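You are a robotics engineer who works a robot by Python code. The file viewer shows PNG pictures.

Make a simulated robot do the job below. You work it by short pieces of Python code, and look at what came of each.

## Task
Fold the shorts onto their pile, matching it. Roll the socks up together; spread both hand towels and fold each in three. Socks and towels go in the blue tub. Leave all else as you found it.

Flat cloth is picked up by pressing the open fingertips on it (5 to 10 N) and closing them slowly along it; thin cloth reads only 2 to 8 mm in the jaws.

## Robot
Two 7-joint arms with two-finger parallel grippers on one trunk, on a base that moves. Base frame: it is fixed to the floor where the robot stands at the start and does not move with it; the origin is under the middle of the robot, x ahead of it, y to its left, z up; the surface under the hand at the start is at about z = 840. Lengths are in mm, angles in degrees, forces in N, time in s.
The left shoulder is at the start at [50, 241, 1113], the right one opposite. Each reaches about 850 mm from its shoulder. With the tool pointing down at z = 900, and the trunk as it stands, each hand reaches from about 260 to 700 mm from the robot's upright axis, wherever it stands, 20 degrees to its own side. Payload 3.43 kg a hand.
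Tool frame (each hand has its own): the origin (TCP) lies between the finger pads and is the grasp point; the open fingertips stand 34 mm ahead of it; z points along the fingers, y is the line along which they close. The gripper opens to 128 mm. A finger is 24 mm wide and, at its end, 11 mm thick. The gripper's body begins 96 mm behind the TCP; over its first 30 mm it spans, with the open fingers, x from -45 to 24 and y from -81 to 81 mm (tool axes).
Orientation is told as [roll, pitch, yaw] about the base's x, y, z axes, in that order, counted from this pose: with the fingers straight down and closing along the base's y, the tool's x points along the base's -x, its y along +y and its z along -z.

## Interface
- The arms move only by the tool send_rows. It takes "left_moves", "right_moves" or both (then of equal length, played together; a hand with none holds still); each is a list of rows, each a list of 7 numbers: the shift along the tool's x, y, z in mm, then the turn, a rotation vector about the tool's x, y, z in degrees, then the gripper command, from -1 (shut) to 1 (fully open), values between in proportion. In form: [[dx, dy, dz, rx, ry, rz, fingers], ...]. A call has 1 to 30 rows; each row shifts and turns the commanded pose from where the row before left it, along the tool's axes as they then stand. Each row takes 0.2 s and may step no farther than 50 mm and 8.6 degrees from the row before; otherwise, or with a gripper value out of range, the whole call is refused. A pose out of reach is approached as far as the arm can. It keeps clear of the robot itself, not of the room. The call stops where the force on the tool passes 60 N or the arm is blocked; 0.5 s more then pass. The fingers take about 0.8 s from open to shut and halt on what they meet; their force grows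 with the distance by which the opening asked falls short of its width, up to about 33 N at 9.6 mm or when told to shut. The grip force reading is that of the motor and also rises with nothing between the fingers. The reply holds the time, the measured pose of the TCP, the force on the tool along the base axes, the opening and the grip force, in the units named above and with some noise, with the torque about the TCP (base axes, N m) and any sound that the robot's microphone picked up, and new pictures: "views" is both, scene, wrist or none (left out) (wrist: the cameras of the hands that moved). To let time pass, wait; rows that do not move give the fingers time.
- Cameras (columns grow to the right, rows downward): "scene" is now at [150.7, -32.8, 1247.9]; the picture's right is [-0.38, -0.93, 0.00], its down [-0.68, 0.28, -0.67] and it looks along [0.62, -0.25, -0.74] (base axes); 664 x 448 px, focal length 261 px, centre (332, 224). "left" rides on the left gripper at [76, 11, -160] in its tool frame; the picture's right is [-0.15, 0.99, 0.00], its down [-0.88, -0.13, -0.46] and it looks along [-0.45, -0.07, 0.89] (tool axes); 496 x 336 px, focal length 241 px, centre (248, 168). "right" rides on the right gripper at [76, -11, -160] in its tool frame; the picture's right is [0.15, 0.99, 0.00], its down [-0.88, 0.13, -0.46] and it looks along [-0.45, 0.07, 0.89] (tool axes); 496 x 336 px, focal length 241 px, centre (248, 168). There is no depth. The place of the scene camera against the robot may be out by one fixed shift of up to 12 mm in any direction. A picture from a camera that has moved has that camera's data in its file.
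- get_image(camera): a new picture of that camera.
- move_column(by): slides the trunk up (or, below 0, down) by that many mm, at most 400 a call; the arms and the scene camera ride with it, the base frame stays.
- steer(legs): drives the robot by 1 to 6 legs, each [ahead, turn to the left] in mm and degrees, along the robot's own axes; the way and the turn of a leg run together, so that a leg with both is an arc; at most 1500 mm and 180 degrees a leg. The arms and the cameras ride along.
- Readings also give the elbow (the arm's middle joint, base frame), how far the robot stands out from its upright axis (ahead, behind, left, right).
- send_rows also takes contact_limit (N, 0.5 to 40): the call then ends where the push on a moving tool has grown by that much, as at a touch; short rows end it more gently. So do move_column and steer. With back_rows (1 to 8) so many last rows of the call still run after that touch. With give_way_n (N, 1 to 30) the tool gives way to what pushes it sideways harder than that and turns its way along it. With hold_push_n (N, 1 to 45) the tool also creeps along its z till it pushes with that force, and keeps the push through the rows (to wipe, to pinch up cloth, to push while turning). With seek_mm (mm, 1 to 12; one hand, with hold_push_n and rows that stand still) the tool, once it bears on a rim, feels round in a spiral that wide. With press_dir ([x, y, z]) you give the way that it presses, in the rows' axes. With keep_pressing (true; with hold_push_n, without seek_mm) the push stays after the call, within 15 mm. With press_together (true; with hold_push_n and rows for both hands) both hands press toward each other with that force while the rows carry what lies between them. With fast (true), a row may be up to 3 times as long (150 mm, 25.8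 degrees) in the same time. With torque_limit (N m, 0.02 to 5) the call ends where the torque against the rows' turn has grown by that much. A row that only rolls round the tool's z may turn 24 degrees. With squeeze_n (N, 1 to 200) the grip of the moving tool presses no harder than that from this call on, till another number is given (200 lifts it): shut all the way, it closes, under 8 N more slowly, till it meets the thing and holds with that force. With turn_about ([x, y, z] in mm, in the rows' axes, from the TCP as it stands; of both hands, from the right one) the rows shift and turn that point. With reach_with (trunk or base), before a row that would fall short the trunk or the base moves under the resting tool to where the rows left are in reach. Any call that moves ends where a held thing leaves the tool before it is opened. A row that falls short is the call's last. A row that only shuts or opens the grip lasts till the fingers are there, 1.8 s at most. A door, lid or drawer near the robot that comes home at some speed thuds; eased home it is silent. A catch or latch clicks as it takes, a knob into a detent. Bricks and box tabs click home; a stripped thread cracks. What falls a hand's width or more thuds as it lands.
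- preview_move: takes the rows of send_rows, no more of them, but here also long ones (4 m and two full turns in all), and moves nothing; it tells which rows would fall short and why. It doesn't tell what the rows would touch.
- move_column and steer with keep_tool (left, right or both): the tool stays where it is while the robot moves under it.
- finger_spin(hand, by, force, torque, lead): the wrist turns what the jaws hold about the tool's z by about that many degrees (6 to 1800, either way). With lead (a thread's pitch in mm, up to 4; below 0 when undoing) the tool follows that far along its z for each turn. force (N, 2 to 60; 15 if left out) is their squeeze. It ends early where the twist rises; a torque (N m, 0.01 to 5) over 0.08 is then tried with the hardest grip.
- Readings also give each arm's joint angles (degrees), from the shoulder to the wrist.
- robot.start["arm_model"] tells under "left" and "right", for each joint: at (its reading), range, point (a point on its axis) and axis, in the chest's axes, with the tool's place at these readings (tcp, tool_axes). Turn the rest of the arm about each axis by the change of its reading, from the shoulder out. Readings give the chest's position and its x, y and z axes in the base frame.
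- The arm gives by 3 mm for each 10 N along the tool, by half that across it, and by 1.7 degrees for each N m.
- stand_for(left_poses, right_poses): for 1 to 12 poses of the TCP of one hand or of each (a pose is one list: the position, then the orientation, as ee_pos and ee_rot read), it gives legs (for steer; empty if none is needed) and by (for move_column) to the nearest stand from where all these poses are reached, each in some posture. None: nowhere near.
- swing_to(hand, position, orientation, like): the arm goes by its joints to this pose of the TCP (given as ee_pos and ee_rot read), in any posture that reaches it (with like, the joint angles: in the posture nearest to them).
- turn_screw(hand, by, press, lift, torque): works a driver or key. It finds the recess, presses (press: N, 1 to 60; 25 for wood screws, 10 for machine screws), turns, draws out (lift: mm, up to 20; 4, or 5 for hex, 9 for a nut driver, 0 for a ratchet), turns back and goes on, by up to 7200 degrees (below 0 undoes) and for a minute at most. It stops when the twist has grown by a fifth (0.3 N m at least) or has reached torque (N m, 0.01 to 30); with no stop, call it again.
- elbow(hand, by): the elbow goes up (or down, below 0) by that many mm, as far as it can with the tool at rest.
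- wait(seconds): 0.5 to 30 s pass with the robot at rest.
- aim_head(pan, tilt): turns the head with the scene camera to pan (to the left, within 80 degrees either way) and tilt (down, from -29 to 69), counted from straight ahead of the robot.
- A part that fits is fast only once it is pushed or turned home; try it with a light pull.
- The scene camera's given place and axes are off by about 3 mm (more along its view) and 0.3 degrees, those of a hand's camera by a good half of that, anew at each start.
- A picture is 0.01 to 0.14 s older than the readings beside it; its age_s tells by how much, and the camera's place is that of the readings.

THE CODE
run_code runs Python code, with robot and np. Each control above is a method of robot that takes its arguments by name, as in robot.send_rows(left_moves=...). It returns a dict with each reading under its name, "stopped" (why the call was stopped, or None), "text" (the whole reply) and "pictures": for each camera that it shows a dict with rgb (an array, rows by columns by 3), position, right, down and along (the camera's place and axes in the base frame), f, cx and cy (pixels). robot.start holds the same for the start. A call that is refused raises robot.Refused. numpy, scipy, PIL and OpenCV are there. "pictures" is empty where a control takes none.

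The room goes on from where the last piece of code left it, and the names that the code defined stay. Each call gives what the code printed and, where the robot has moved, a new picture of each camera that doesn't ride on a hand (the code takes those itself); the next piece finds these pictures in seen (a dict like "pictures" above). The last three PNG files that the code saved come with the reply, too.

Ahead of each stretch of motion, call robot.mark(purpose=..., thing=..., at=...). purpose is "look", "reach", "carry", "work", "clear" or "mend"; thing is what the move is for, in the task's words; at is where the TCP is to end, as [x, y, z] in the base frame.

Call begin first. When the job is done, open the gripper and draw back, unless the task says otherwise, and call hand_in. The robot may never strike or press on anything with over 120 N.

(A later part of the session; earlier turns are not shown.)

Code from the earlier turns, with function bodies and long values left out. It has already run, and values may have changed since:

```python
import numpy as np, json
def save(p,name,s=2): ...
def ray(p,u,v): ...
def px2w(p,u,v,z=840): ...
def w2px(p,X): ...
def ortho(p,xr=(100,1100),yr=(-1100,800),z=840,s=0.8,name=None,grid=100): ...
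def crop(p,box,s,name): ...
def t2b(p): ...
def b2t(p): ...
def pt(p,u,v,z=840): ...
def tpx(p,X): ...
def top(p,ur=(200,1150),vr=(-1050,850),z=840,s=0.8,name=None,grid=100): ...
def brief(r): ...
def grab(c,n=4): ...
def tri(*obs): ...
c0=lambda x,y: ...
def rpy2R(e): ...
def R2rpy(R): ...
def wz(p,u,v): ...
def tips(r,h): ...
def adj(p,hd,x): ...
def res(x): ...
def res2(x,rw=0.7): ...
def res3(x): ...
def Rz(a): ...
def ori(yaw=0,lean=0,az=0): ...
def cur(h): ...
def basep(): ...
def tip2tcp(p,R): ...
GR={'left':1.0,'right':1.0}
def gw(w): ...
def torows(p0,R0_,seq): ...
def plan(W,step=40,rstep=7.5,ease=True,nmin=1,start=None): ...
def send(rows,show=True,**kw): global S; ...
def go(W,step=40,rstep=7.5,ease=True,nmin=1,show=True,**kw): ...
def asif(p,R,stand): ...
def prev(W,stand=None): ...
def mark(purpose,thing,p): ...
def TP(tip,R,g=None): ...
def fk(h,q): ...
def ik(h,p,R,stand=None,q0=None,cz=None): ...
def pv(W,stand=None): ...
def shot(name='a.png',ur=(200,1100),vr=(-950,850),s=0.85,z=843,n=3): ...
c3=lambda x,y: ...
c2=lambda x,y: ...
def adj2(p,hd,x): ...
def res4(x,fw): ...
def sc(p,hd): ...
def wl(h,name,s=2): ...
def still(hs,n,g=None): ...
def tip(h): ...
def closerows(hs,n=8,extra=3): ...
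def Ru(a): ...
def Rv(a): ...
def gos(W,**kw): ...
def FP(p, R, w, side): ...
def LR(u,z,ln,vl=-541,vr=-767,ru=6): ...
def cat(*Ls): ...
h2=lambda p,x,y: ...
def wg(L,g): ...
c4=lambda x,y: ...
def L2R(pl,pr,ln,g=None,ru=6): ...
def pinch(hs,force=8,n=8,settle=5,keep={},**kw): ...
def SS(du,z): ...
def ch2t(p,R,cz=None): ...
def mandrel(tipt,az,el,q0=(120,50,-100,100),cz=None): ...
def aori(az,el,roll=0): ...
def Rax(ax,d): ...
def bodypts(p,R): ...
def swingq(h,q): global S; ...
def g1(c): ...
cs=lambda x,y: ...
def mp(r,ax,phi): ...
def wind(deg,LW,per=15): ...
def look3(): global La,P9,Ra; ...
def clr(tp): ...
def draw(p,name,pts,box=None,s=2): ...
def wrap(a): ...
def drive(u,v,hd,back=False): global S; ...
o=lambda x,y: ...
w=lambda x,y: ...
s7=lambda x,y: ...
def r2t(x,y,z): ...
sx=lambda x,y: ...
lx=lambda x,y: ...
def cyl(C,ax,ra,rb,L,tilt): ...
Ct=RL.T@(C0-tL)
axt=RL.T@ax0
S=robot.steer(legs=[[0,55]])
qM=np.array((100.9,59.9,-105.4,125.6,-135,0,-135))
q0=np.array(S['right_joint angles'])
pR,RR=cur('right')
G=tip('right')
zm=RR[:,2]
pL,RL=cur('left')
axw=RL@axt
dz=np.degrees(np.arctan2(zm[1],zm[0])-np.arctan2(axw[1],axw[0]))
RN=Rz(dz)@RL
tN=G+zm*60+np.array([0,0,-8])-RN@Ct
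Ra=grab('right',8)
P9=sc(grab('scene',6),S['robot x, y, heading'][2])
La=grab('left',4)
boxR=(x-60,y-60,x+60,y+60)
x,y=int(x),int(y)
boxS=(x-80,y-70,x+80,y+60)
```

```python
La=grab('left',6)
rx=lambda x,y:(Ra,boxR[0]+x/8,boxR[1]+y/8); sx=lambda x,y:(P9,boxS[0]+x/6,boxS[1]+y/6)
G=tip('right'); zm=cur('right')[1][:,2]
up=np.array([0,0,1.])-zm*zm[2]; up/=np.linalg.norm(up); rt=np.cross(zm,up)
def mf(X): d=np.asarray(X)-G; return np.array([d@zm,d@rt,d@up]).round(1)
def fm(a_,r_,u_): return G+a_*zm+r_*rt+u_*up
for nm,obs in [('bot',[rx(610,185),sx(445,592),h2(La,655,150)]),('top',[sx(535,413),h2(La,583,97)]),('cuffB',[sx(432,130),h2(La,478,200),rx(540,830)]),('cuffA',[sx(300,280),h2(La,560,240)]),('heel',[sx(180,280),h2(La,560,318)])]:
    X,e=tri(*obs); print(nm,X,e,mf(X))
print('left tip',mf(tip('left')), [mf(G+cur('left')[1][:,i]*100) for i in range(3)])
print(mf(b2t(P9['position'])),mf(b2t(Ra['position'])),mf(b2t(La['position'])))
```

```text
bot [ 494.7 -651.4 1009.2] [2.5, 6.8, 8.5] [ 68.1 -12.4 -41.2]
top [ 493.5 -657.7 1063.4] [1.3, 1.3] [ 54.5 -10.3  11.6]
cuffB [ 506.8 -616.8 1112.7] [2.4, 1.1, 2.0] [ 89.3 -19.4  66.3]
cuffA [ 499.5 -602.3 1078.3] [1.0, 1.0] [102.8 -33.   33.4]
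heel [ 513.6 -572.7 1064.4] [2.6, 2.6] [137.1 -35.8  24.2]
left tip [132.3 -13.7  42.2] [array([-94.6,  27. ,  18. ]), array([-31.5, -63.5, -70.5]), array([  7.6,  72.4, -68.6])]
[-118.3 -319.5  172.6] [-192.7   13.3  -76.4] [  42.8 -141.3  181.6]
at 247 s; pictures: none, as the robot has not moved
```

```python
C1=fm(60,-12,-14); ax1=zm*1+rt*0.08+up*0.15; ax1/=np.linalg.norm(ax1)
pts=cyl(C1,ax1,28,17,35,0)+cyl(C1+ax1*70,ax1,33,22,0,0)
draw(P9,'a.png',pts,boxS,5); draw(La,'b.png',pts,(210,30,340,180),6); draw(Ra,'c.png',pts,boxR,6)
```

```text
at 247 s; pictures: a.png, b.png, c.png
```

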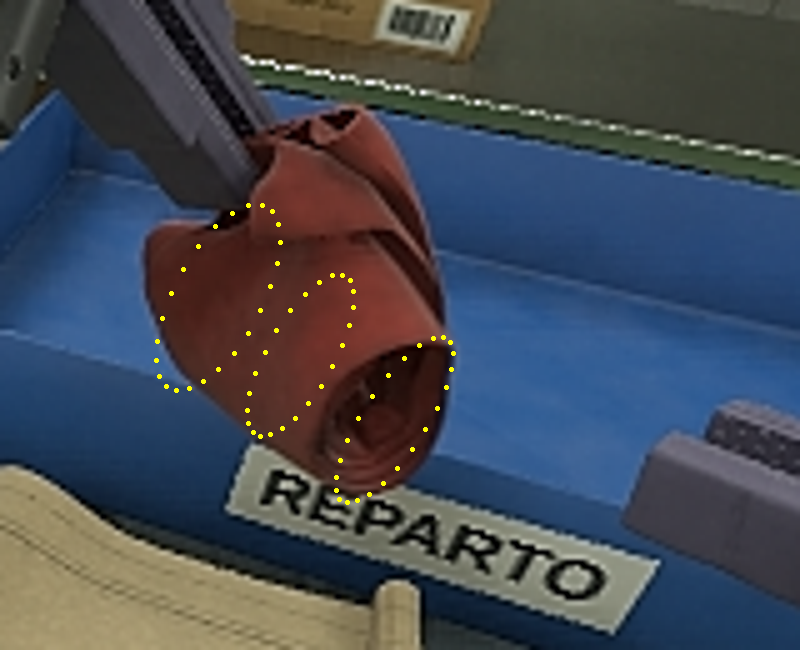

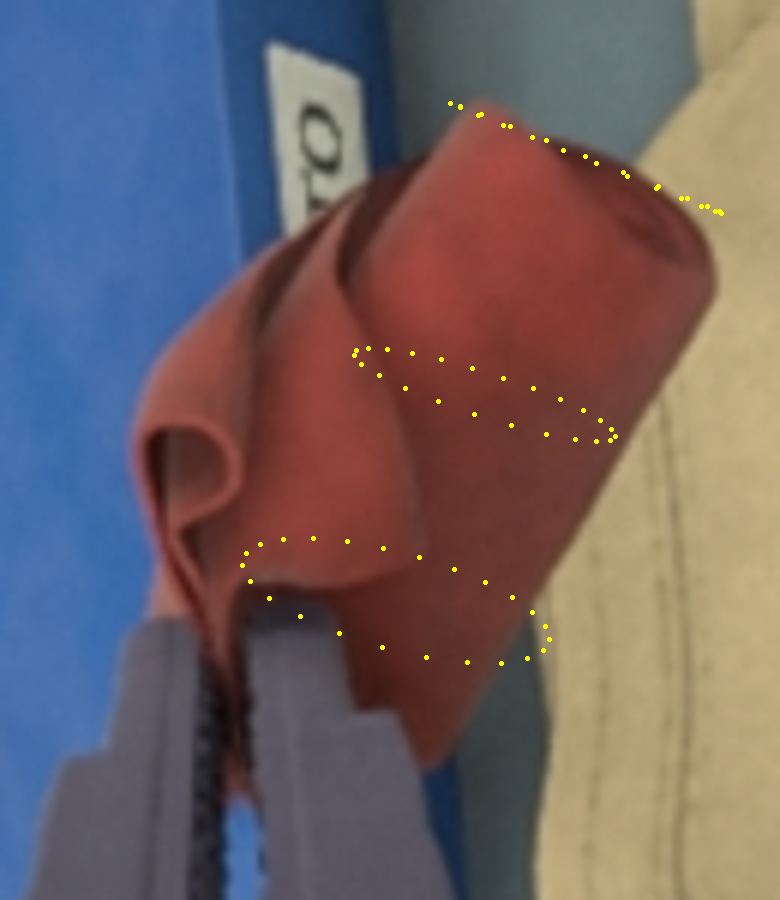

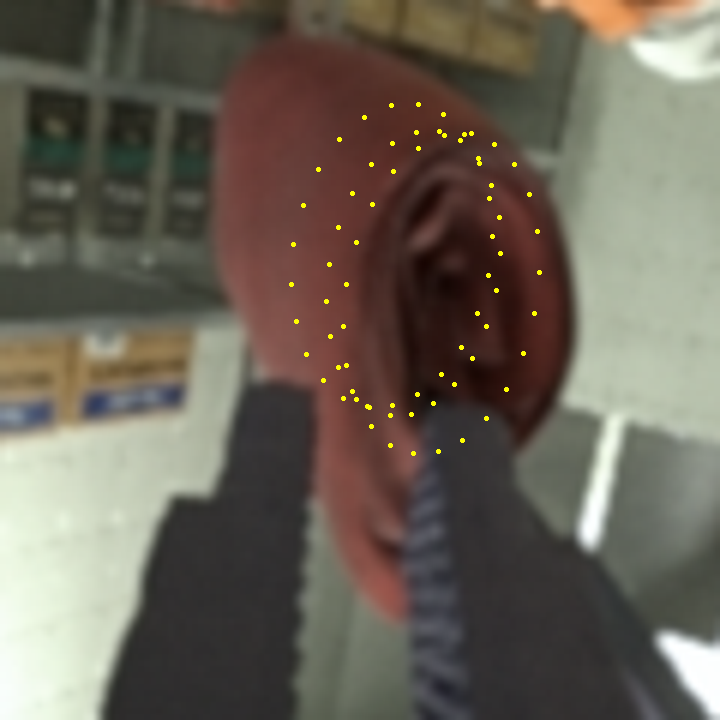

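```python
pL,RL=cur('left'); dlt=fm(-42,0,0)-fm(60,-7,-14)
mid=fm(0,0,0)-fm(50,-7,-14)
mark('mend','socks',pL+dlt)
W={'left':[(pL+mid,RL,-1),(pL+dlt,RL,-1)]}
print(pv(W))
rows,_=plan(W,step=12,nmin=11); k=len(rows['left'])
rows['right']=[[0,0,0,0,0,135/7 if i<7 else 0,float(np.interp(i,[-1,3],[GR['right'],gw(84)]))] for i in range(k)]
send(rows)
P9=sc(grab('scene',4),S['robot x, y, heading'][2]); x,y,_=tpx(P9,G); x,y=int(x),int(y); boxS=(x-90,y-80,x+70,y+60); crop(P9,boxS,6,'a.png')
Ra=grab('right',4); crop(Ra,(168,50,328,220),5,'b.png'); La=grab('left',3); save(La,'c.png')
```

```text
every row is in reach
t 250.0 stopped None
left [ 467.1 -661.  1133.8] [-43.5, 18.1, 57.4] F [2.8, 0.3, -0.5] w 5.5 gf 25.7 q [106.1, 36.3, -68.9, 119.8, -102.8, 85.4, -6.2] elb [ 333. -289. 1191.]
right [ 457.2 -739.6 1064. ] [78.9, 43.3, -56.7] F [2.3, -0.9, -0.3] w 83.7 gf 0.0 q [101.2, 60.0, -105.8, 125.8, -61.9, -0.1, -73.3] elb [  173. -1189.  1139.]
base [  -2. -673.] -5.0 chest z 1111.4
  >> left joints allow a turn about the tool's z of: [170.0, -190.0]
  >> right joints allow a turn about the tool's z of: [360.0, -200.0]
  >> stops so far: 1
at 251 s; pictures: scene, a.png, b.png, c.png
```

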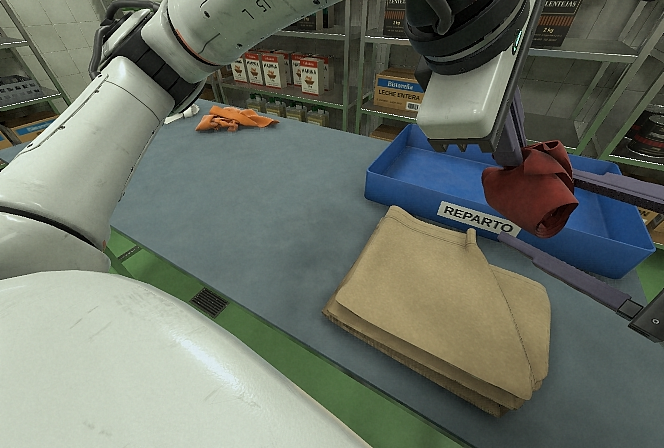

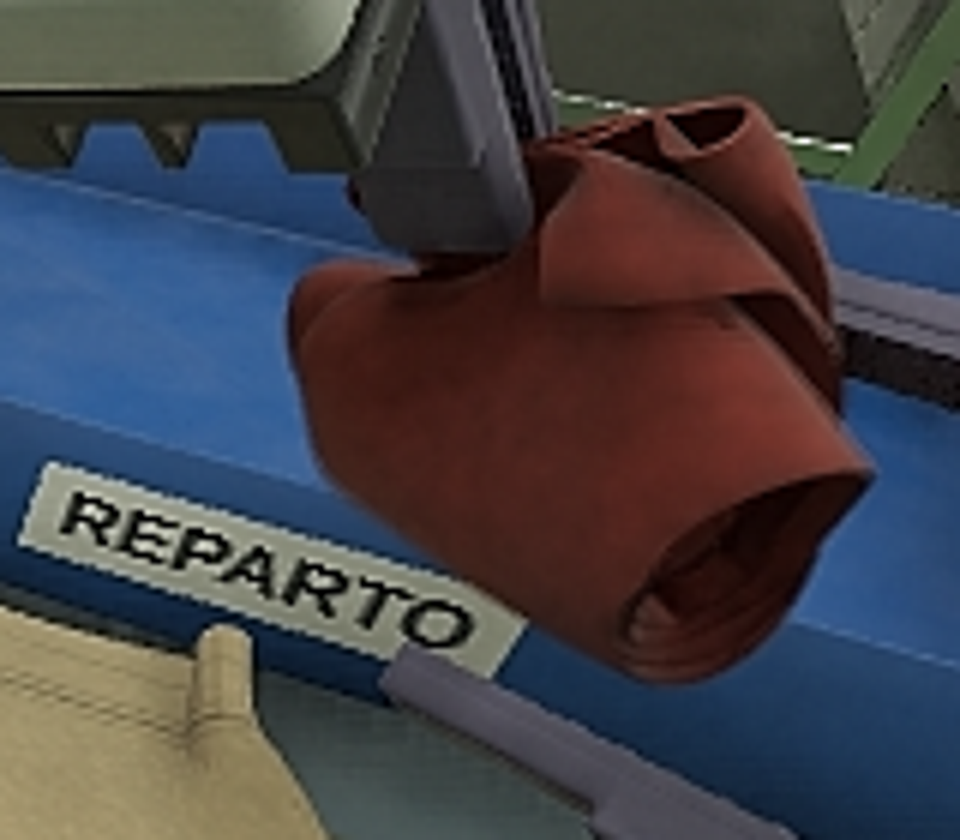

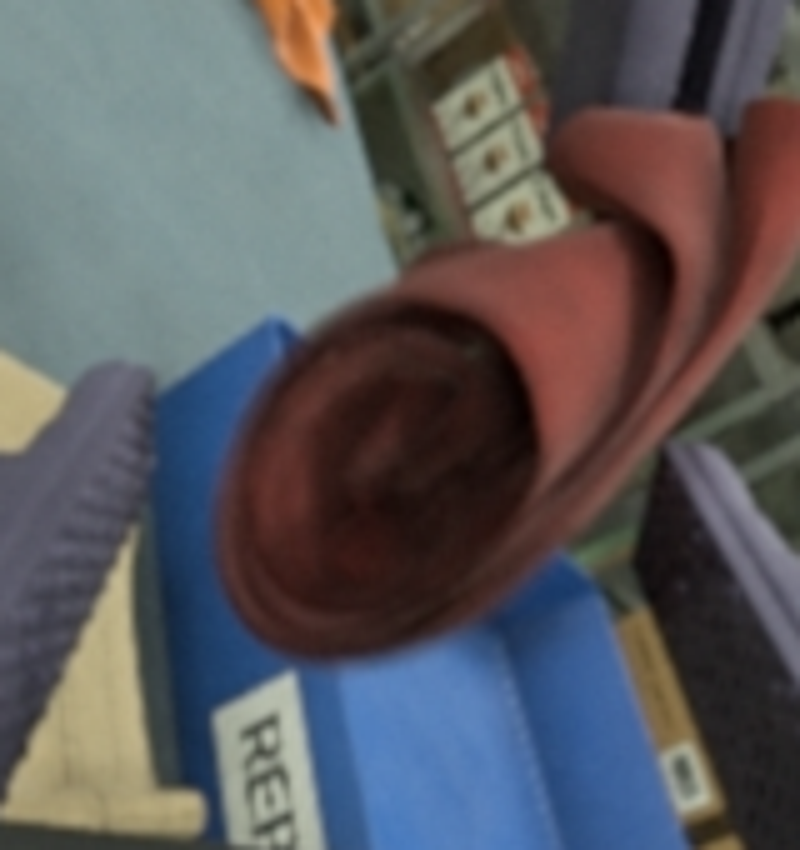

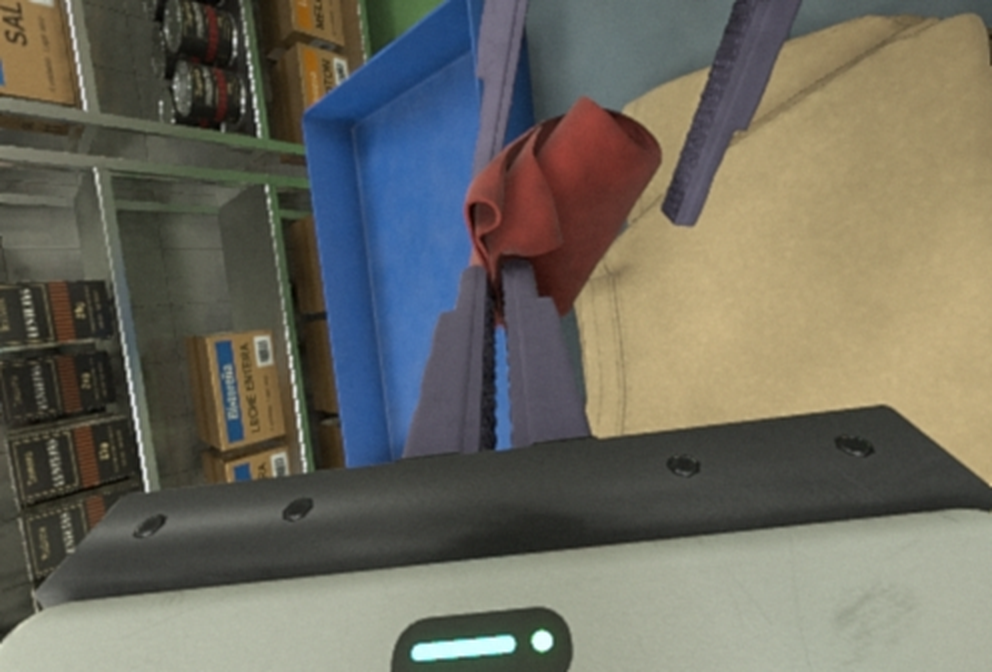

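```python
pL,RL=cur('left'); d_=RL.T@(-zm*4)
gs=np.linspace(GR['right'],gw(26),6)[1:]
rows={'left':[[*(d_ if i<2 else np.zeros(3)),0,0,0,-1] for i in range(6)],'right':[[0,0,0,0,0,0,float(g)] for g in list(gs)+[gs[-1]]]}
rows['left']=[[float(x) for x in r] for r in rows['left']]
send(rows)
def l3():
    global P9,Ra,La,boxS
    P9=sc(grab('scene',4),S['robot x, y, heading'][2]); x,y,_=tpx(P9,G); x,y=int(x),int(y); boxS=(x-90,y-80,x+70,y+60); crop(P9,boxS,6,'a.png')
    Ra=grab('right',4); crop(Ra,(158,50,338,220),5,'b.png'); La=grab('left',3); save(La,'c.png')
l3()
```

```text
t 253.9 stopped None
left [ 463.1 -667.7 1134.8] [-43.5, 18.1, 57.3] F [2.6, 2.3, -1.6] w 5.7 gf 25.3 q [106.6, 35.0, -68.9, 119.7, -102.9, 85.9, -5.1] elb [ 335. -296. 1194.]
right [ 457.7 -740.1 1064.3] [79.1, 43.4, -56.7] F [2.6, -1.4, 0.0] w 26.5 gf 1.1 q [101.1, 60.1, -105.8, 125.8, -61.8, -0.3, -73.3] elb [  173. -1189.  1139.]
base [  -2. -673.] -5.0 chest z 1111.4
  >> left joints allow a turn about the tool's z of: [170.0, -190.0]
  >> right joints allow a turn about the tool's z of: [360.0, -200.0]
  >> stops so far: 1
at 254 s; pictures: scene, a.png, b.png, c.png
```

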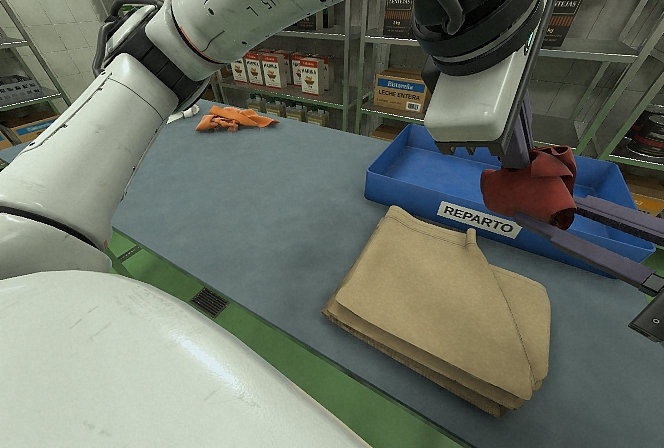

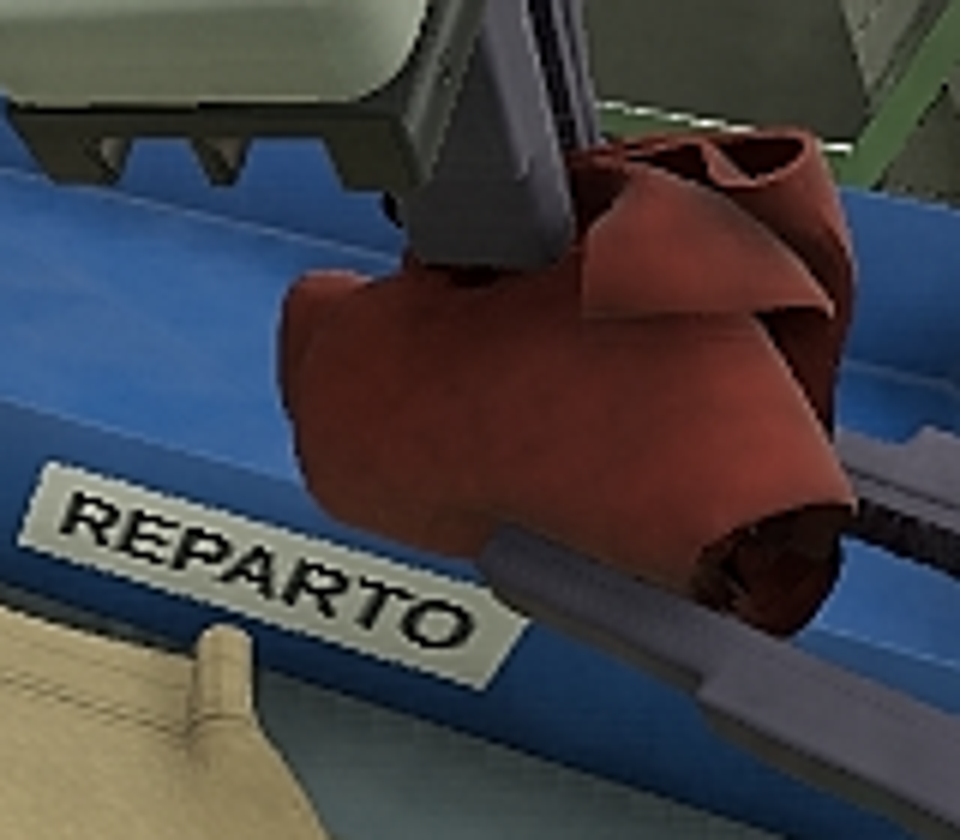

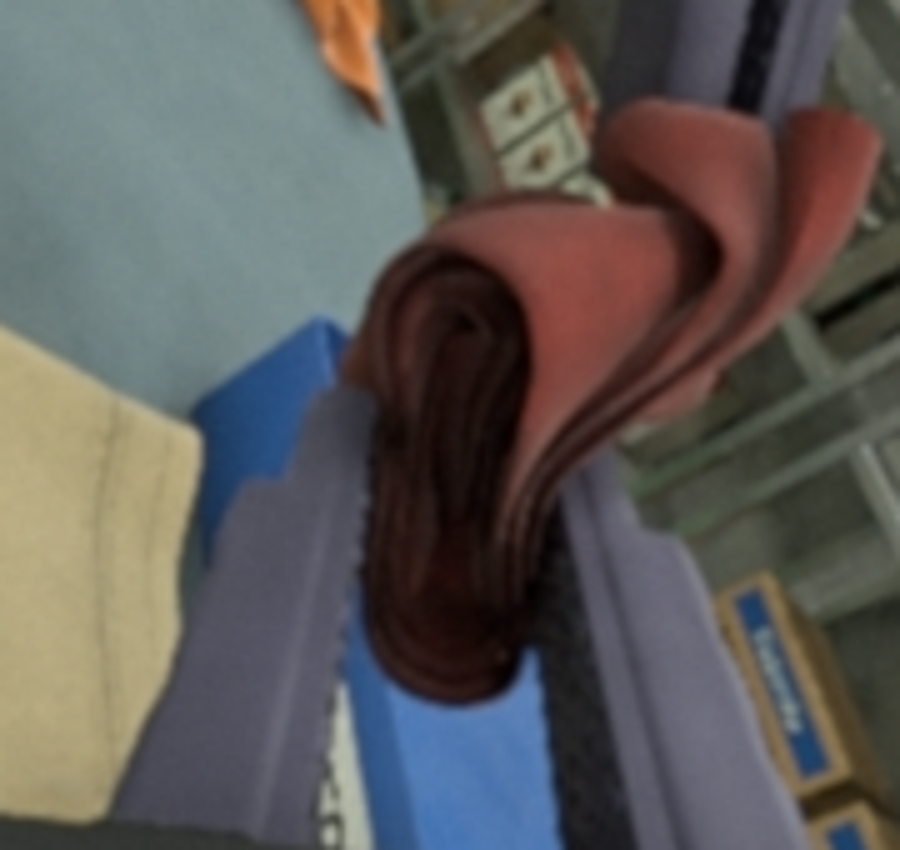

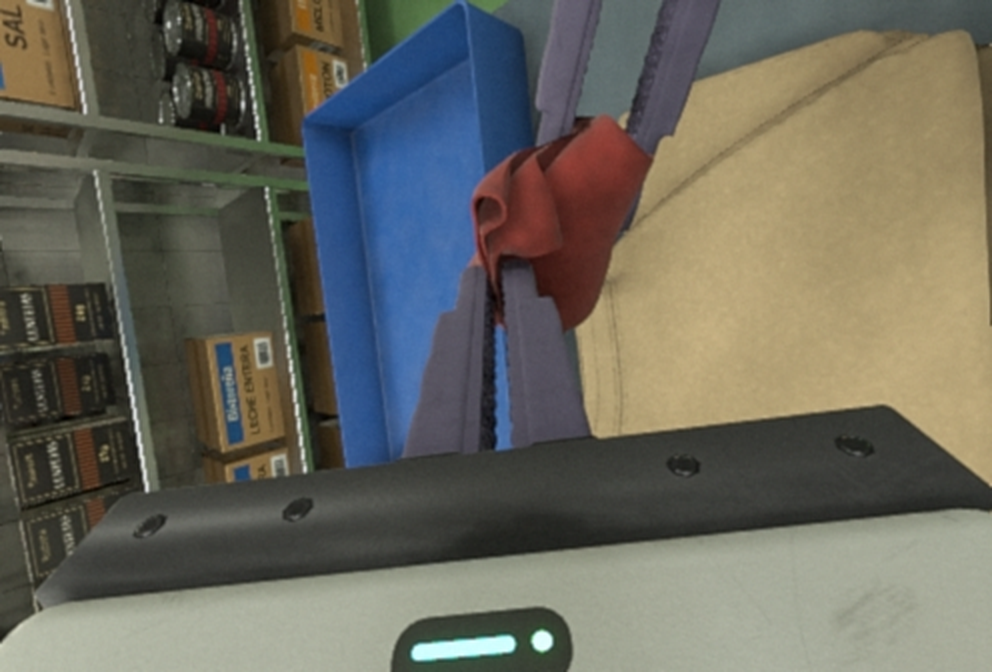

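```python
send({'right':[[0,0,0,0,0,0,gw(22)]]},show=False); print(S['right_grip_width'],S['right_grasp_force'])
send({'left':[[0,0,0,0,0,0,gw(24)]]},show=False)
rows={'left':[[0,0,-dz_,0,0,0,g_] for dz_,g_ in [(8,gw(26)),(16,gw(30)),(18,gw(45)),(14,gw(65)),(6,gw(80)),(0,gw(90)),(0,gw(90)),(0,gw(90)),(0,gw(90))]],
      'right':[[0,0,0,0,0,r_,gw(22)] for r_ in (0,0,-8,-16,-20,-20,-18,-12,-6)]}
send(rows); l3()
```

```text
23.4 3.0
t 258.0 stopped None
left [ 425.  -644.4 1177.7] [-43.7, 18.1, 57.7] F [2.5, -0.7, -1.1] w 90.2 gf 0.0 q [112.1, 37.3, -63.3, 122.0, -94.3, 91.4, -3.6] elb [ 319. -283. 1218.]
right [ 457.5 -739.8 1064. ] [75.6, -55.5, -37.0] F [1.8, -0.1, -0.6] w 22.9 gf 1.9 q [91.5, 60.9, -95.0, 125.7, -89.9, 4.7, -148.0] elb [  172. -1190.  1116.]
base [  -2. -673.] -5.0 chest z 1112.8
  >> left joints allow a turn about the tool's z of: [160.0, -180.0]
  >> right joints allow a turn about the tool's z of: [360.0, -100.0]
  >> stops so far: 1
at 259 s; pictures: scene, a.png, b.png, c.png
```

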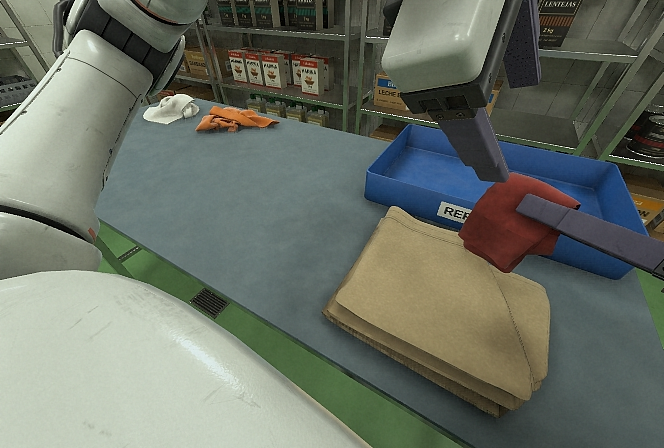

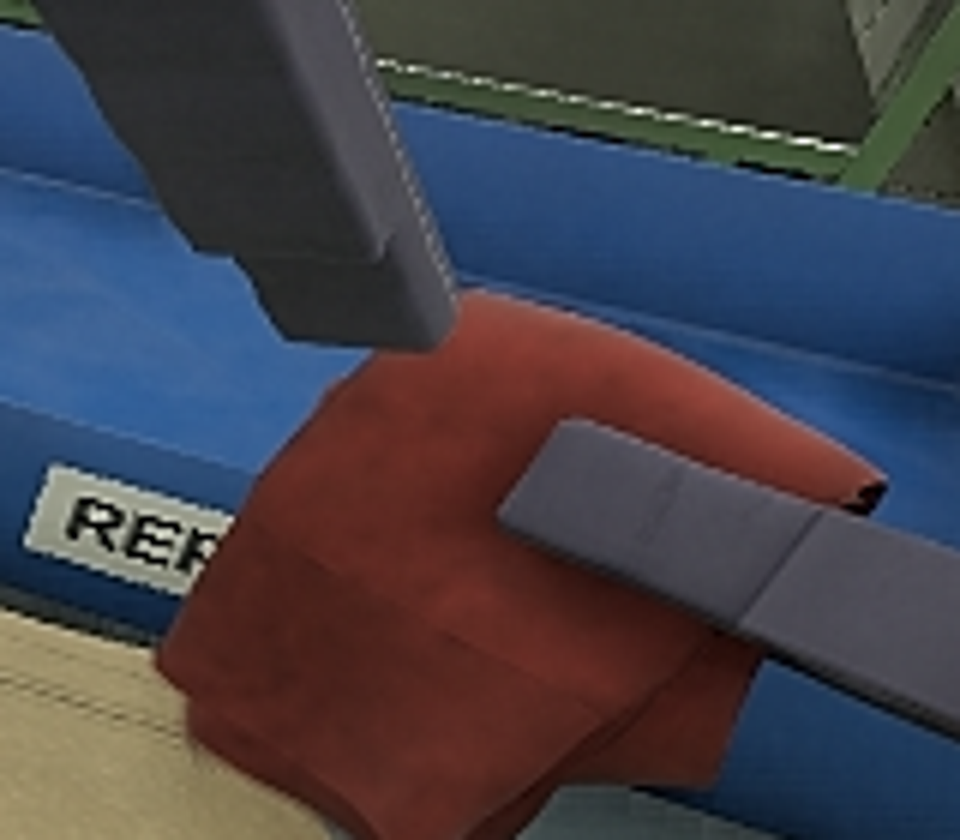

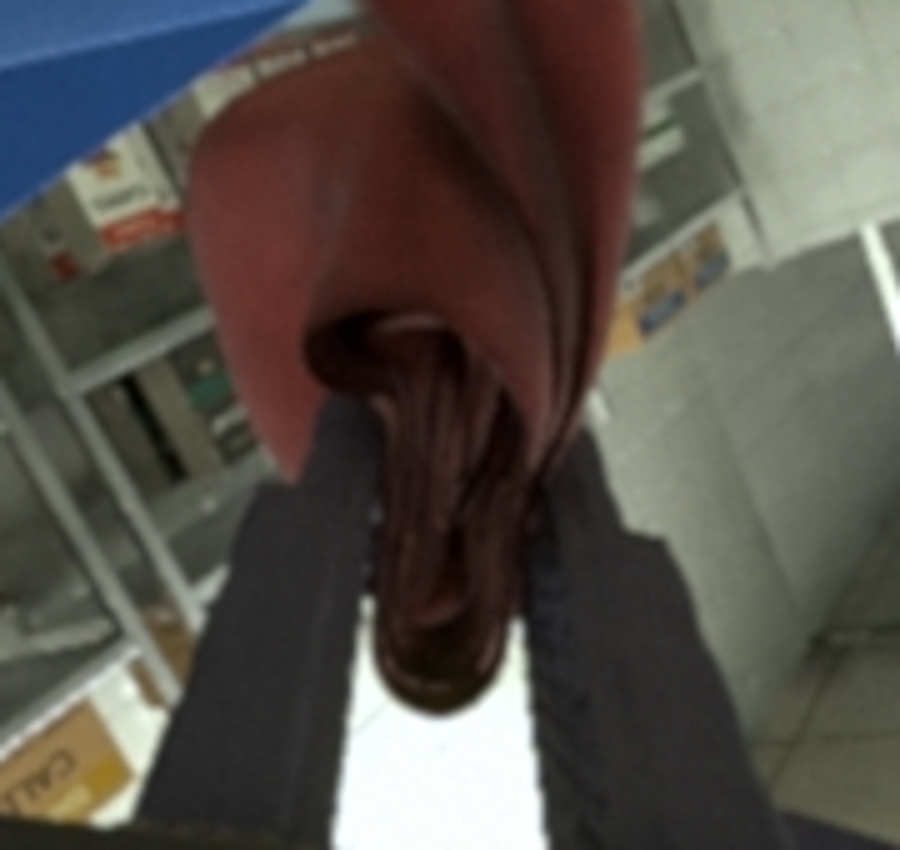

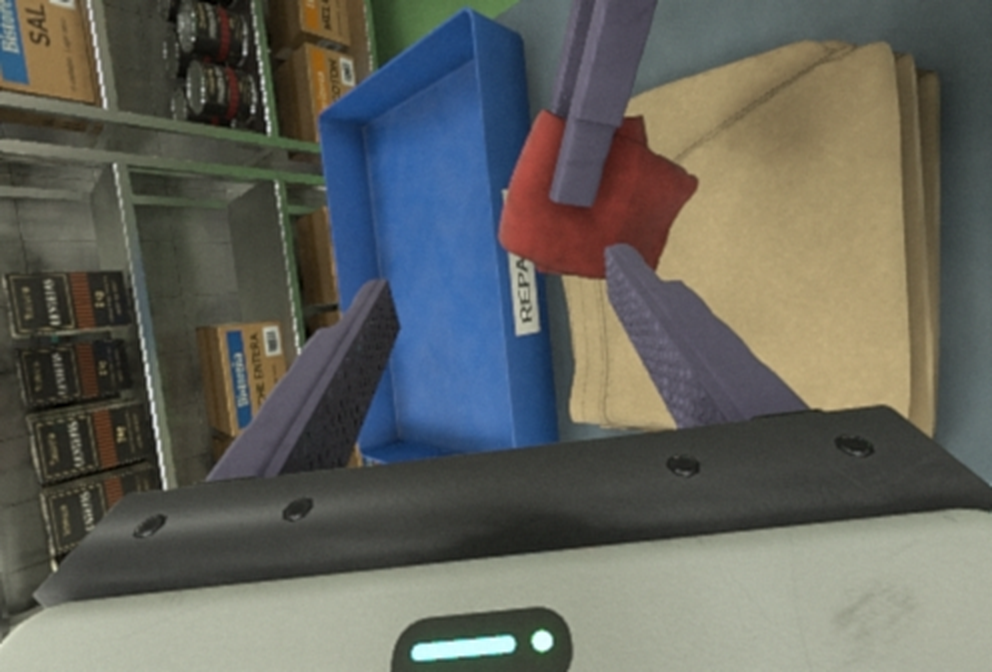

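```python
P9=sc(grab('scene',8),S['robot x, y, heading'][2]); boxS=(445,155,605,290); crop(P9,boxS,6,'a.png')
Ra=grab('right',8); boxR=(158,0,338,200); crop(Ra,boxR,5,'b.png'); La=grab('left',6); boxL=(230,35,370,160); crop(La,boxL,7,'c.png')
print([mf(G+cur('right')[1][:,i]*100) for i in range(3)], mf(tip('right')))
print(mf(b2t(P9['position'])),mf(b2t(Ra['position'])),mf(b2t(La['position'])))
```

```text
[array([ -0.2, -55.4, -83.3]), array([ -0.1, -83.3,  55.4]), array([100. ,  -0.2,  -0.1])] [ 0.3 -0.  -0.3]
[-118.6 -319.4  174.6] [-192.5  -32.1  -70.4] [ -73.  -179.3  237.2]
at 259 s; pictures: a.png, b.png, c.png
```

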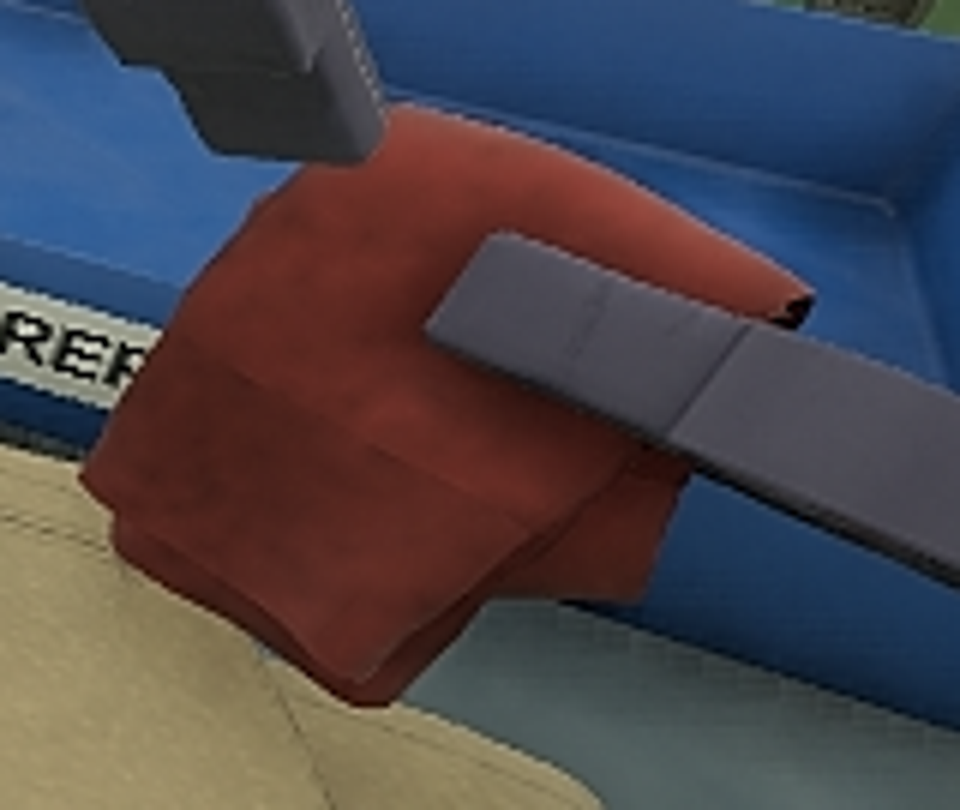

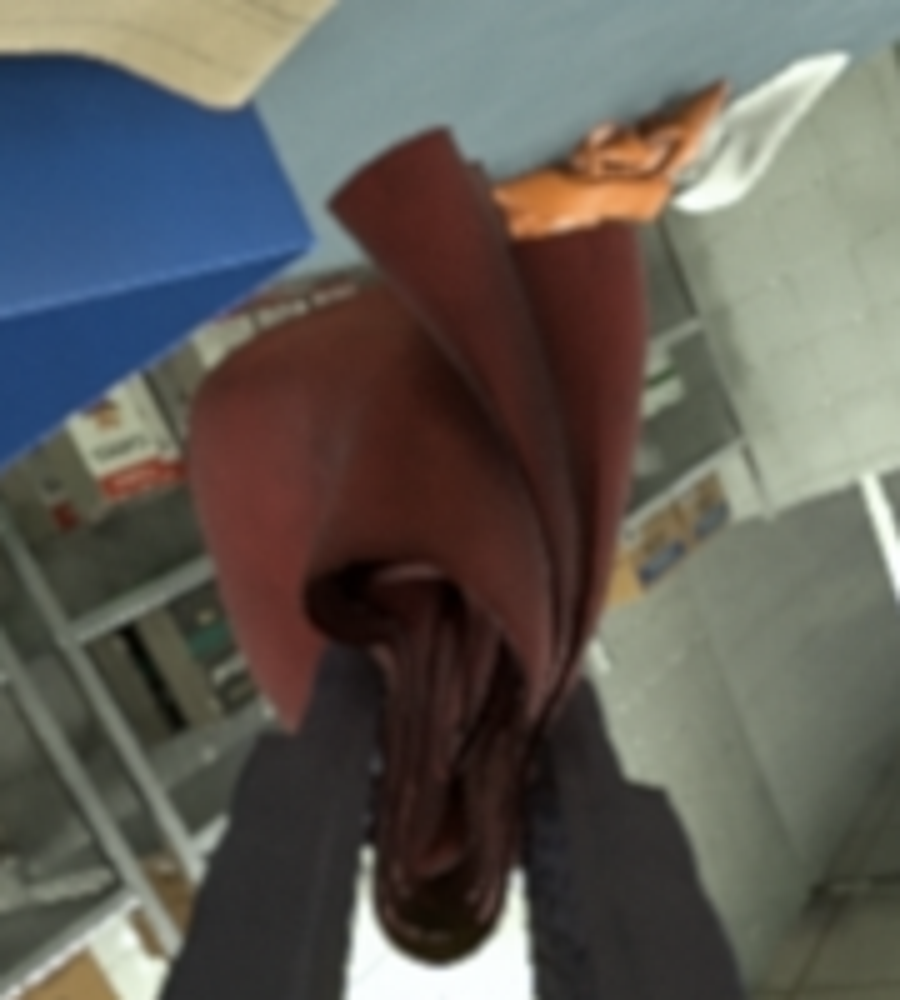

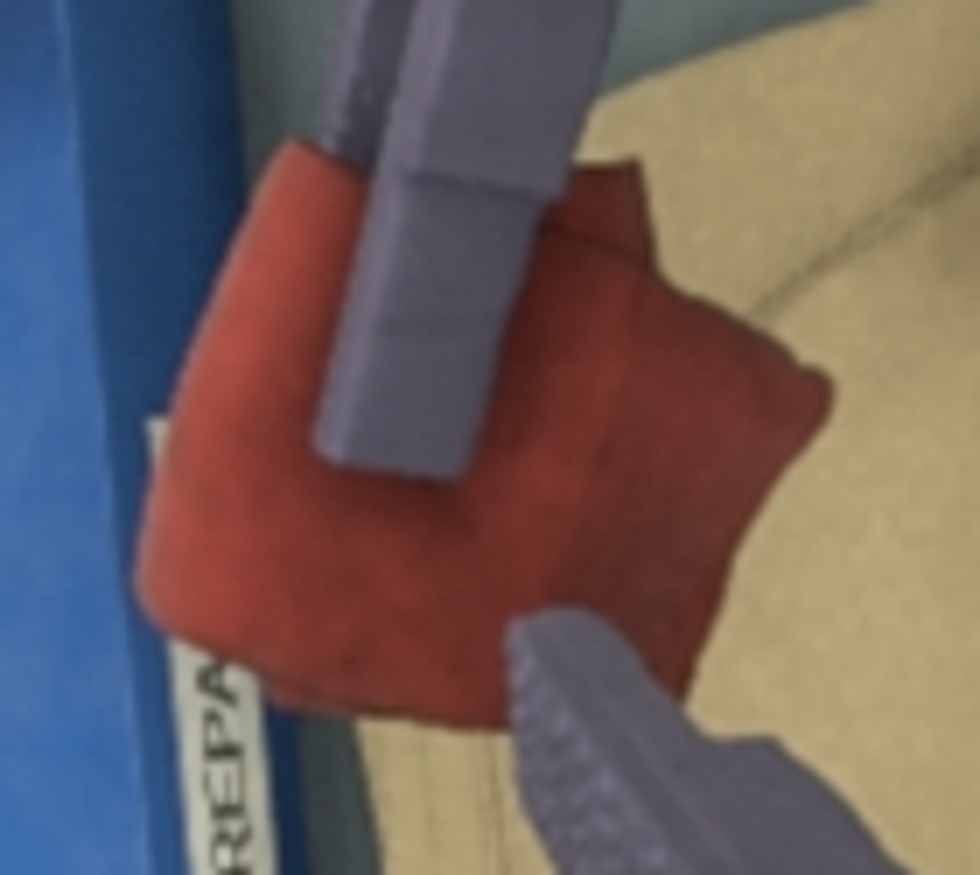

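```python
rx=lambda x,y:(Ra,boxR[0]+x/5,boxR[1]+y/5); sx=lambda x,y:(P9,boxS[0]+x/6,boxS[1]+y/6); lx=lambda x,y:(La,boxL[0]+x/7,boxL[1]+y/7)
RR=cur('right')[1]; G=tip('right')
for nm,obs in [('cuff instep',[sx(370,700),lx(828,390),rx(440,135)]),('cuff heel',[sx(82,475),rx(635,228)]),('end bottom',[sx(640,598),lx(638,160),rx(400,565)]),('end top',[sx(812,297),lx(295,143),rx(440,962)]),('far top',[sx(400,103),lx(145,600)]),('line instep',[sx(535,528),lx(650,275)])]:
    X,e=tri(*obs); print(nm,X,e,mf(X),(RR.T@(X-G)).round())
for nm,o in [('bulge',rx(190,420)),('bulge2',rx(230,350)),('bulge3',rx(380,290)),('bulge4',rx(290,730)),('outer',rx(640,350)),('outer2',rx(590,660))]:
    d=b2t(ray(*o)); o_=b2t(o[0]['position']); 
    for zz in (20,45):
        t_=((G+RR[:,2]*zz-o_)@RR[:,2])/(d@RR[:,2]); X=o_+t_*d; print(nm,zz,mf(X),(RR.T@(X-G)).round())
```

```text
cuff instep [ 426.5 -720.2  985.3] [5.9, 5.8, 2.0] [-21.7 -36.6 -77.7] [ 85. -13. -22.]
cuff heel [ 440.5 -656.2 1003.7] [6.9, 6.9] [ 37.4 -56.8 -50.8] [74. 19. 38.]
end bottom [ 436.9 -752.2 1027.5] [1.9, 1.1, 1.0] [-49.8 -11.5 -39. ] [ 39. -12. -50.]
end top [ 463.9 -751.8 1082.9] [0.8, 1.4, 2.1] [-43.7  11.6  17.8] [-21.   0. -44.]
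far top [ 509.3 -688.2 1079.6] [0.2, 0.2] [33.8 18.8 25.4] [-32.  -2.  34.]
line instep [ 426.  -727.4 1046.1] [0.0, 0.0] [-36.6 -33.4 -18.4] [ 34.  18. -37.]
bulge 20 [ 20.   19.2 -62.5] [ 41. -51.  20.]
bulge 45 [ 45.   25.2 -61.6] [ 37. -55.  45.]
bulge2 20 [ 19.9   7.6 -69.1] [ 53. -45.  20.]
bulge2 45 [ 44.9  12.3 -69. ] [ 51. -48.  45.]
bulge3 20 [ 19.9 -18.7 -66.5] [ 66. -21.  20.]
bulge3 45 [ 44.9 -17.1 -66.1] [ 64. -22.  45.]
bulge4 20 [20.1 31.  -6.3] [-12. -29.  20.]
bulge4 45 [45.1 38.5  1.2] [-22. -31.  45.]
outer 20 [ 19.8 -53.1 -40.2] [63. 22. 20.]
outer 45 [ 44.8 -55.6 -36.7] [61. 26. 45.]
outer2 20 [ 20.  -25.4   5.3] [10. 24. 20.]
outer2 45 [ 45.  -24.7  14.2] [ 2. 28. 45.]
at 259 s; pictures: none, as the robot has not moved
```

```python
RR=cur('right')[1]; G=tip('right'); RR2=RR@Rz(-45)
zL=RR2[:,0]; xL=-RR2[:,2]; RC=np.stack([xL,np.cross(zL,xL),zL],1); print(RC.round(2), RC[:,1]@RR2[:,1])
def rp(x,y,z): return G+RR2@np.array([x,y,z],float)
W={'left':[TP(rp(-75,-4,22),RC,gw(104)),TP(rp(-30,-10,19),RC,gw(104)),TP(rp(30,-10,18),RC,gw(104))]}
print(pv(W)); print(ik('left',W['left'][-1][0],RC))
rows,seq=plan(W,step=22,rstep=7); k=len(rows['left']); print(k)
for p_,R_,g_ in seq['left']: print(mf(p_+R_@np.array([0,(g_+1)*32,34])),mf(p_+R_@np.array([0,-(g_+1)*32,34])))
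```

```text
[[-0.5  -0.86  0.1 ]
 [-0.86  0.47 -0.22]
 [ 0.14 -0.19 -0.97]] 0.9999999999999999
every row is in reach
(array([100.,  17., -71.,  82., -85.,  99., -46.]), 0.0, array([346., 315.,  60.]))
12
[  6.5 -77.3  66.7] [ 33.2 -15.4 128.2]
[ 10.6 -73.3  66.6] [ 33.6  -2.2 123. ]
[ 14.1 -69.8  66.3] [ 32.7   9.8 116.4]
[ 17.  -66.9  65.8] [ 30.7  20.4 108.7]
[ 19.3 -64.5  65.2] [27.8 29.5 99.8]
[ 21.2 -62.6  64.5] [24.2 37.1 89.7]
[ 21.1 -58.1  58. ] [21.4 43.9 78.5]
[ 19.6 -50.9  35.6] [19.9 51.1 56.1]
[ 18.6 -45.2  13.4] [18.9 56.8 33.9]
[ 18.  -40.5  -7.2] [18.3 61.5 13.3]
[ 17.8 -36.6 -28.2] [18.1 65.3 -7.7]
[ 17.9 -35.3 -37.7] [ 18.1  66.7 -17.2]
at 259 s; pictures: scene
```

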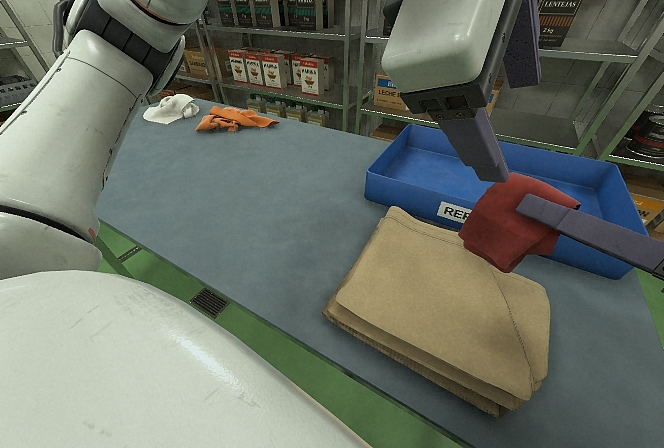

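```python
mark('mend','socks',W['left'][-1][0])
rows['right']=[[0,0,0,0,0,-45/6 if i<6 else 0,GR['right']] for i in range(k)]
send(rows); l3(); boxS=(445,130,605,290); crop(P9,boxS,6,'a.png'); boxR=(138,0,358,200); crop(Ra,boxR,4,'b.png')
```

```text
t 261.9 stopped None
left [ 491.2 -699.3 1061.9] [-11.0, 8.2, 41.1] F [0.7, 0.3, 0.2] w 103.2 gf 0.0 q [106.8, 18.4, -80.5, 82.0, -77.0, 92.9, -47.4] elb [ 362. -382. 1201.]
right [ 457.9 -739.9 1064.3] [-53.1, -76.5, 95.2] F [1.8, 0.2, 0.2] w 22.9 gf 1.8 q [104.9, 59.4, -109.9, 125.4, -106.1, -2.1, -172.8] elb [  174. -1186.  1149.]
base [  -2. -673.] -5.0 chest z 1111.2
  >> left joints allow a turn about the tool's z of: [120.0, -250.0]
  >> right joints allow a turn about the tool's z of: [360.0, -50.0]
  >> stops so far: 1
at 262 s; pictures: scene, c.png, a.png, b.png
```

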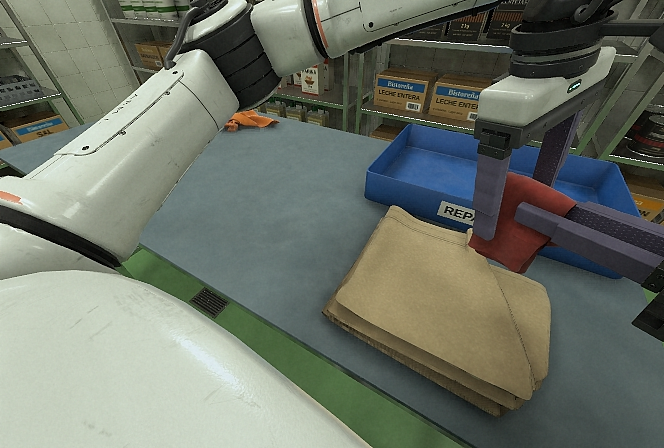

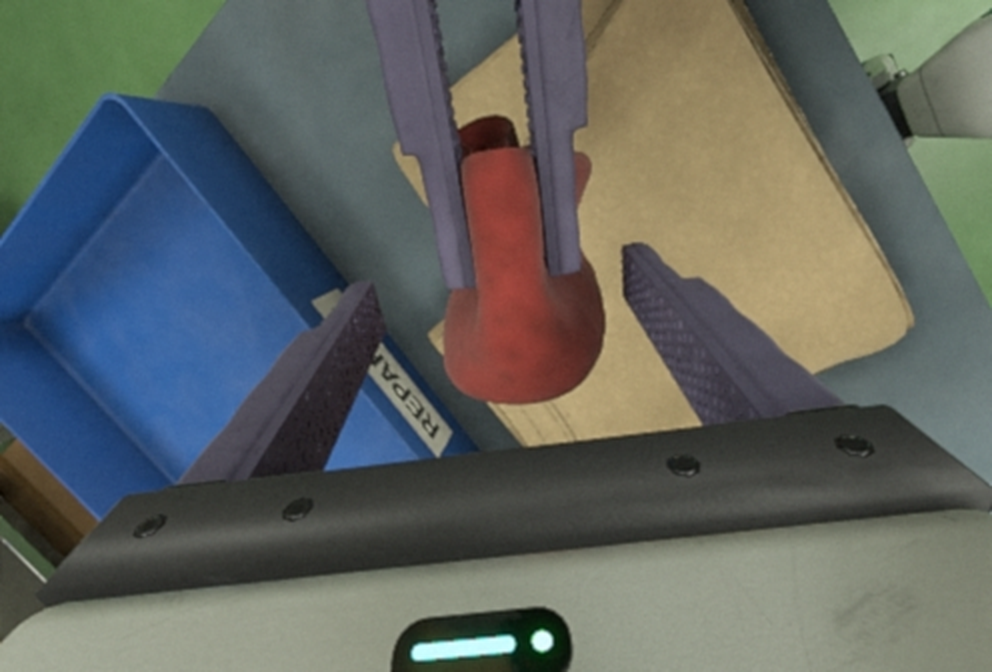

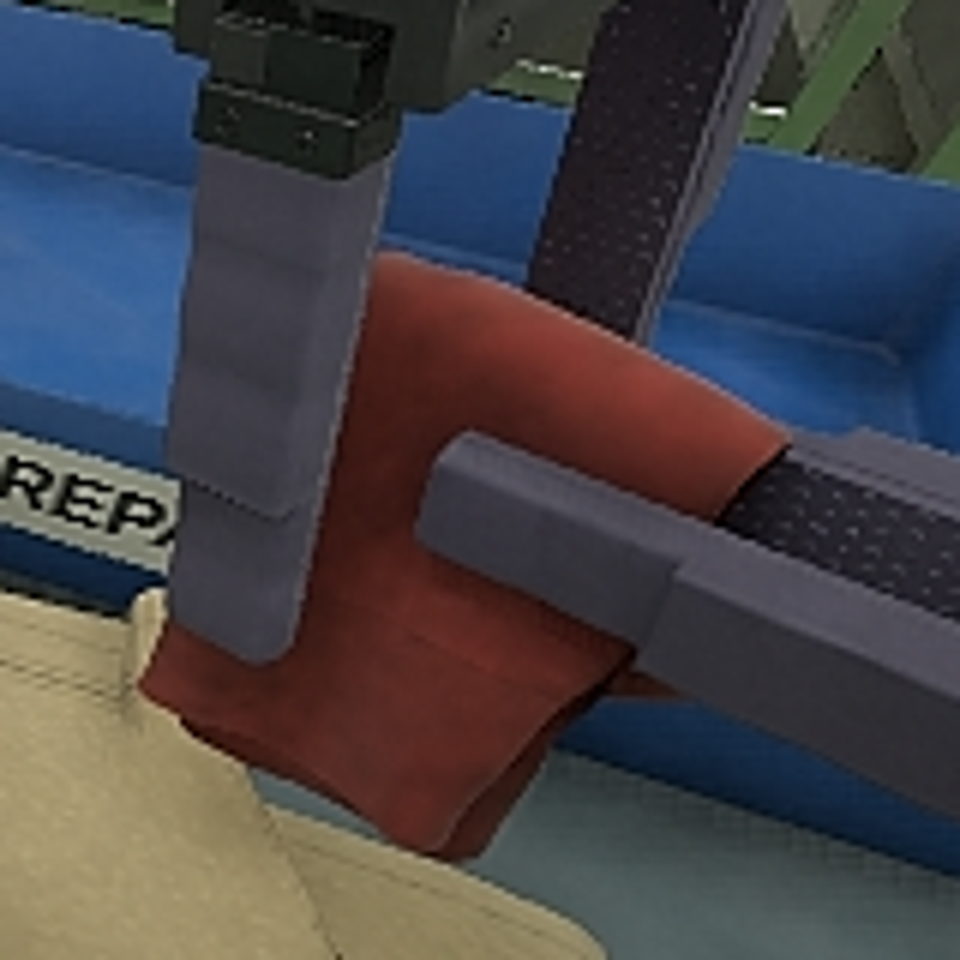

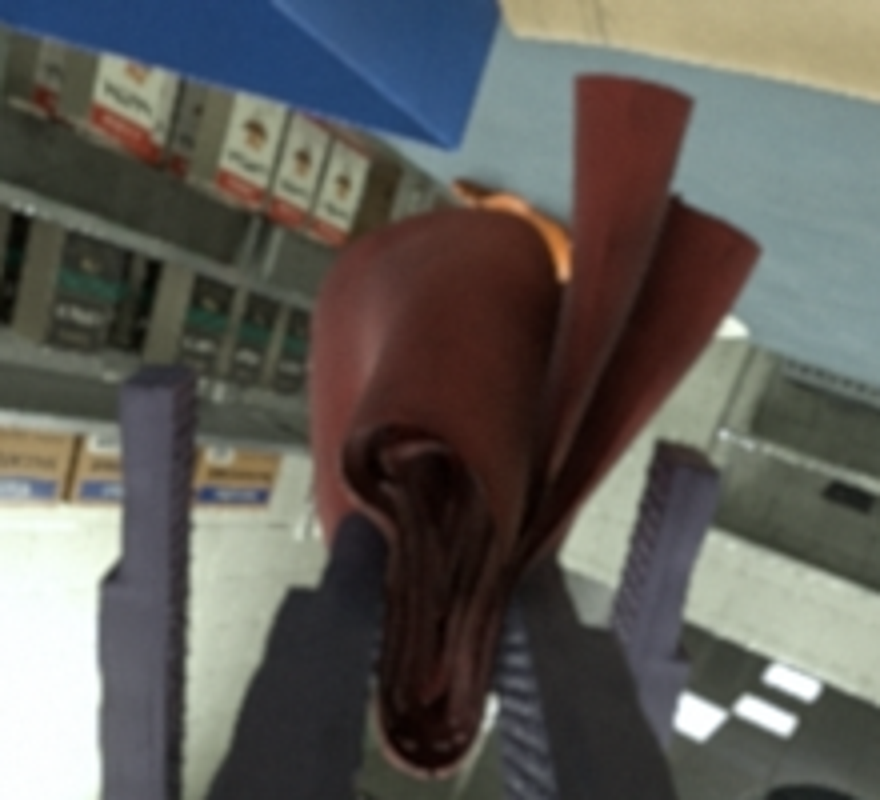

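```python
W={'left':[TP(rp(37,-4,17),RC,gw(64)),TP(rp(37,-2,17),RC,gw(22))]}
rows,_=plan(W,step=3,ease=False,nmin=5); k=len(rows['left'])
gs=np.linspace(GR['left'],gw(22),k+1)[1:]
for r,g_ in zip(rows['left'],gs): r[6]=float(g_)
rows['left'].append([0,0,0,0,0,0,gw(22)])
send(rows); l3(); crop(P9,boxS if 0 else (445,130,605,290),6,'a.png'); crop(Ra,boxR,4,'b.png')
```

```text
t 263.9 stopped stopped in row 6 (left hand): the held thing left the tool; the commanded pose is now the measured one
left [ 484.8 -697.5 1054.5] [-11.5, 8.0, 41.1] F [2.0, -0.5, -0.6] w 21.1 gf 4.7 q [106.3, 19.6, -80.7, 85.2, -77.7, 91.8, -45.7] elb [ 362. -375. 1198.]
right [ 457.5 -740.  1064.4] [-53.2, -76.4, 95.3] F [1.2, -0.3, 0.0] w 22.6 gf 1.7 q [105.0, 59.5, -110.0, 125.5, -106.1, -2.1, -172.8] elb [  174. -1187.  1149.]
base [  -2. -673.] -5.0 chest z 1111.2
  >> left joints allow a turn about the tool's z of: [120.0, -250.0]
  >> stops so far: 1
  >> stopped in row 6 (left hand): the held thing left the tool; the commanded pose is now the measured one
at 265 s; pictures: scene, c.png, a.png, b.png
```

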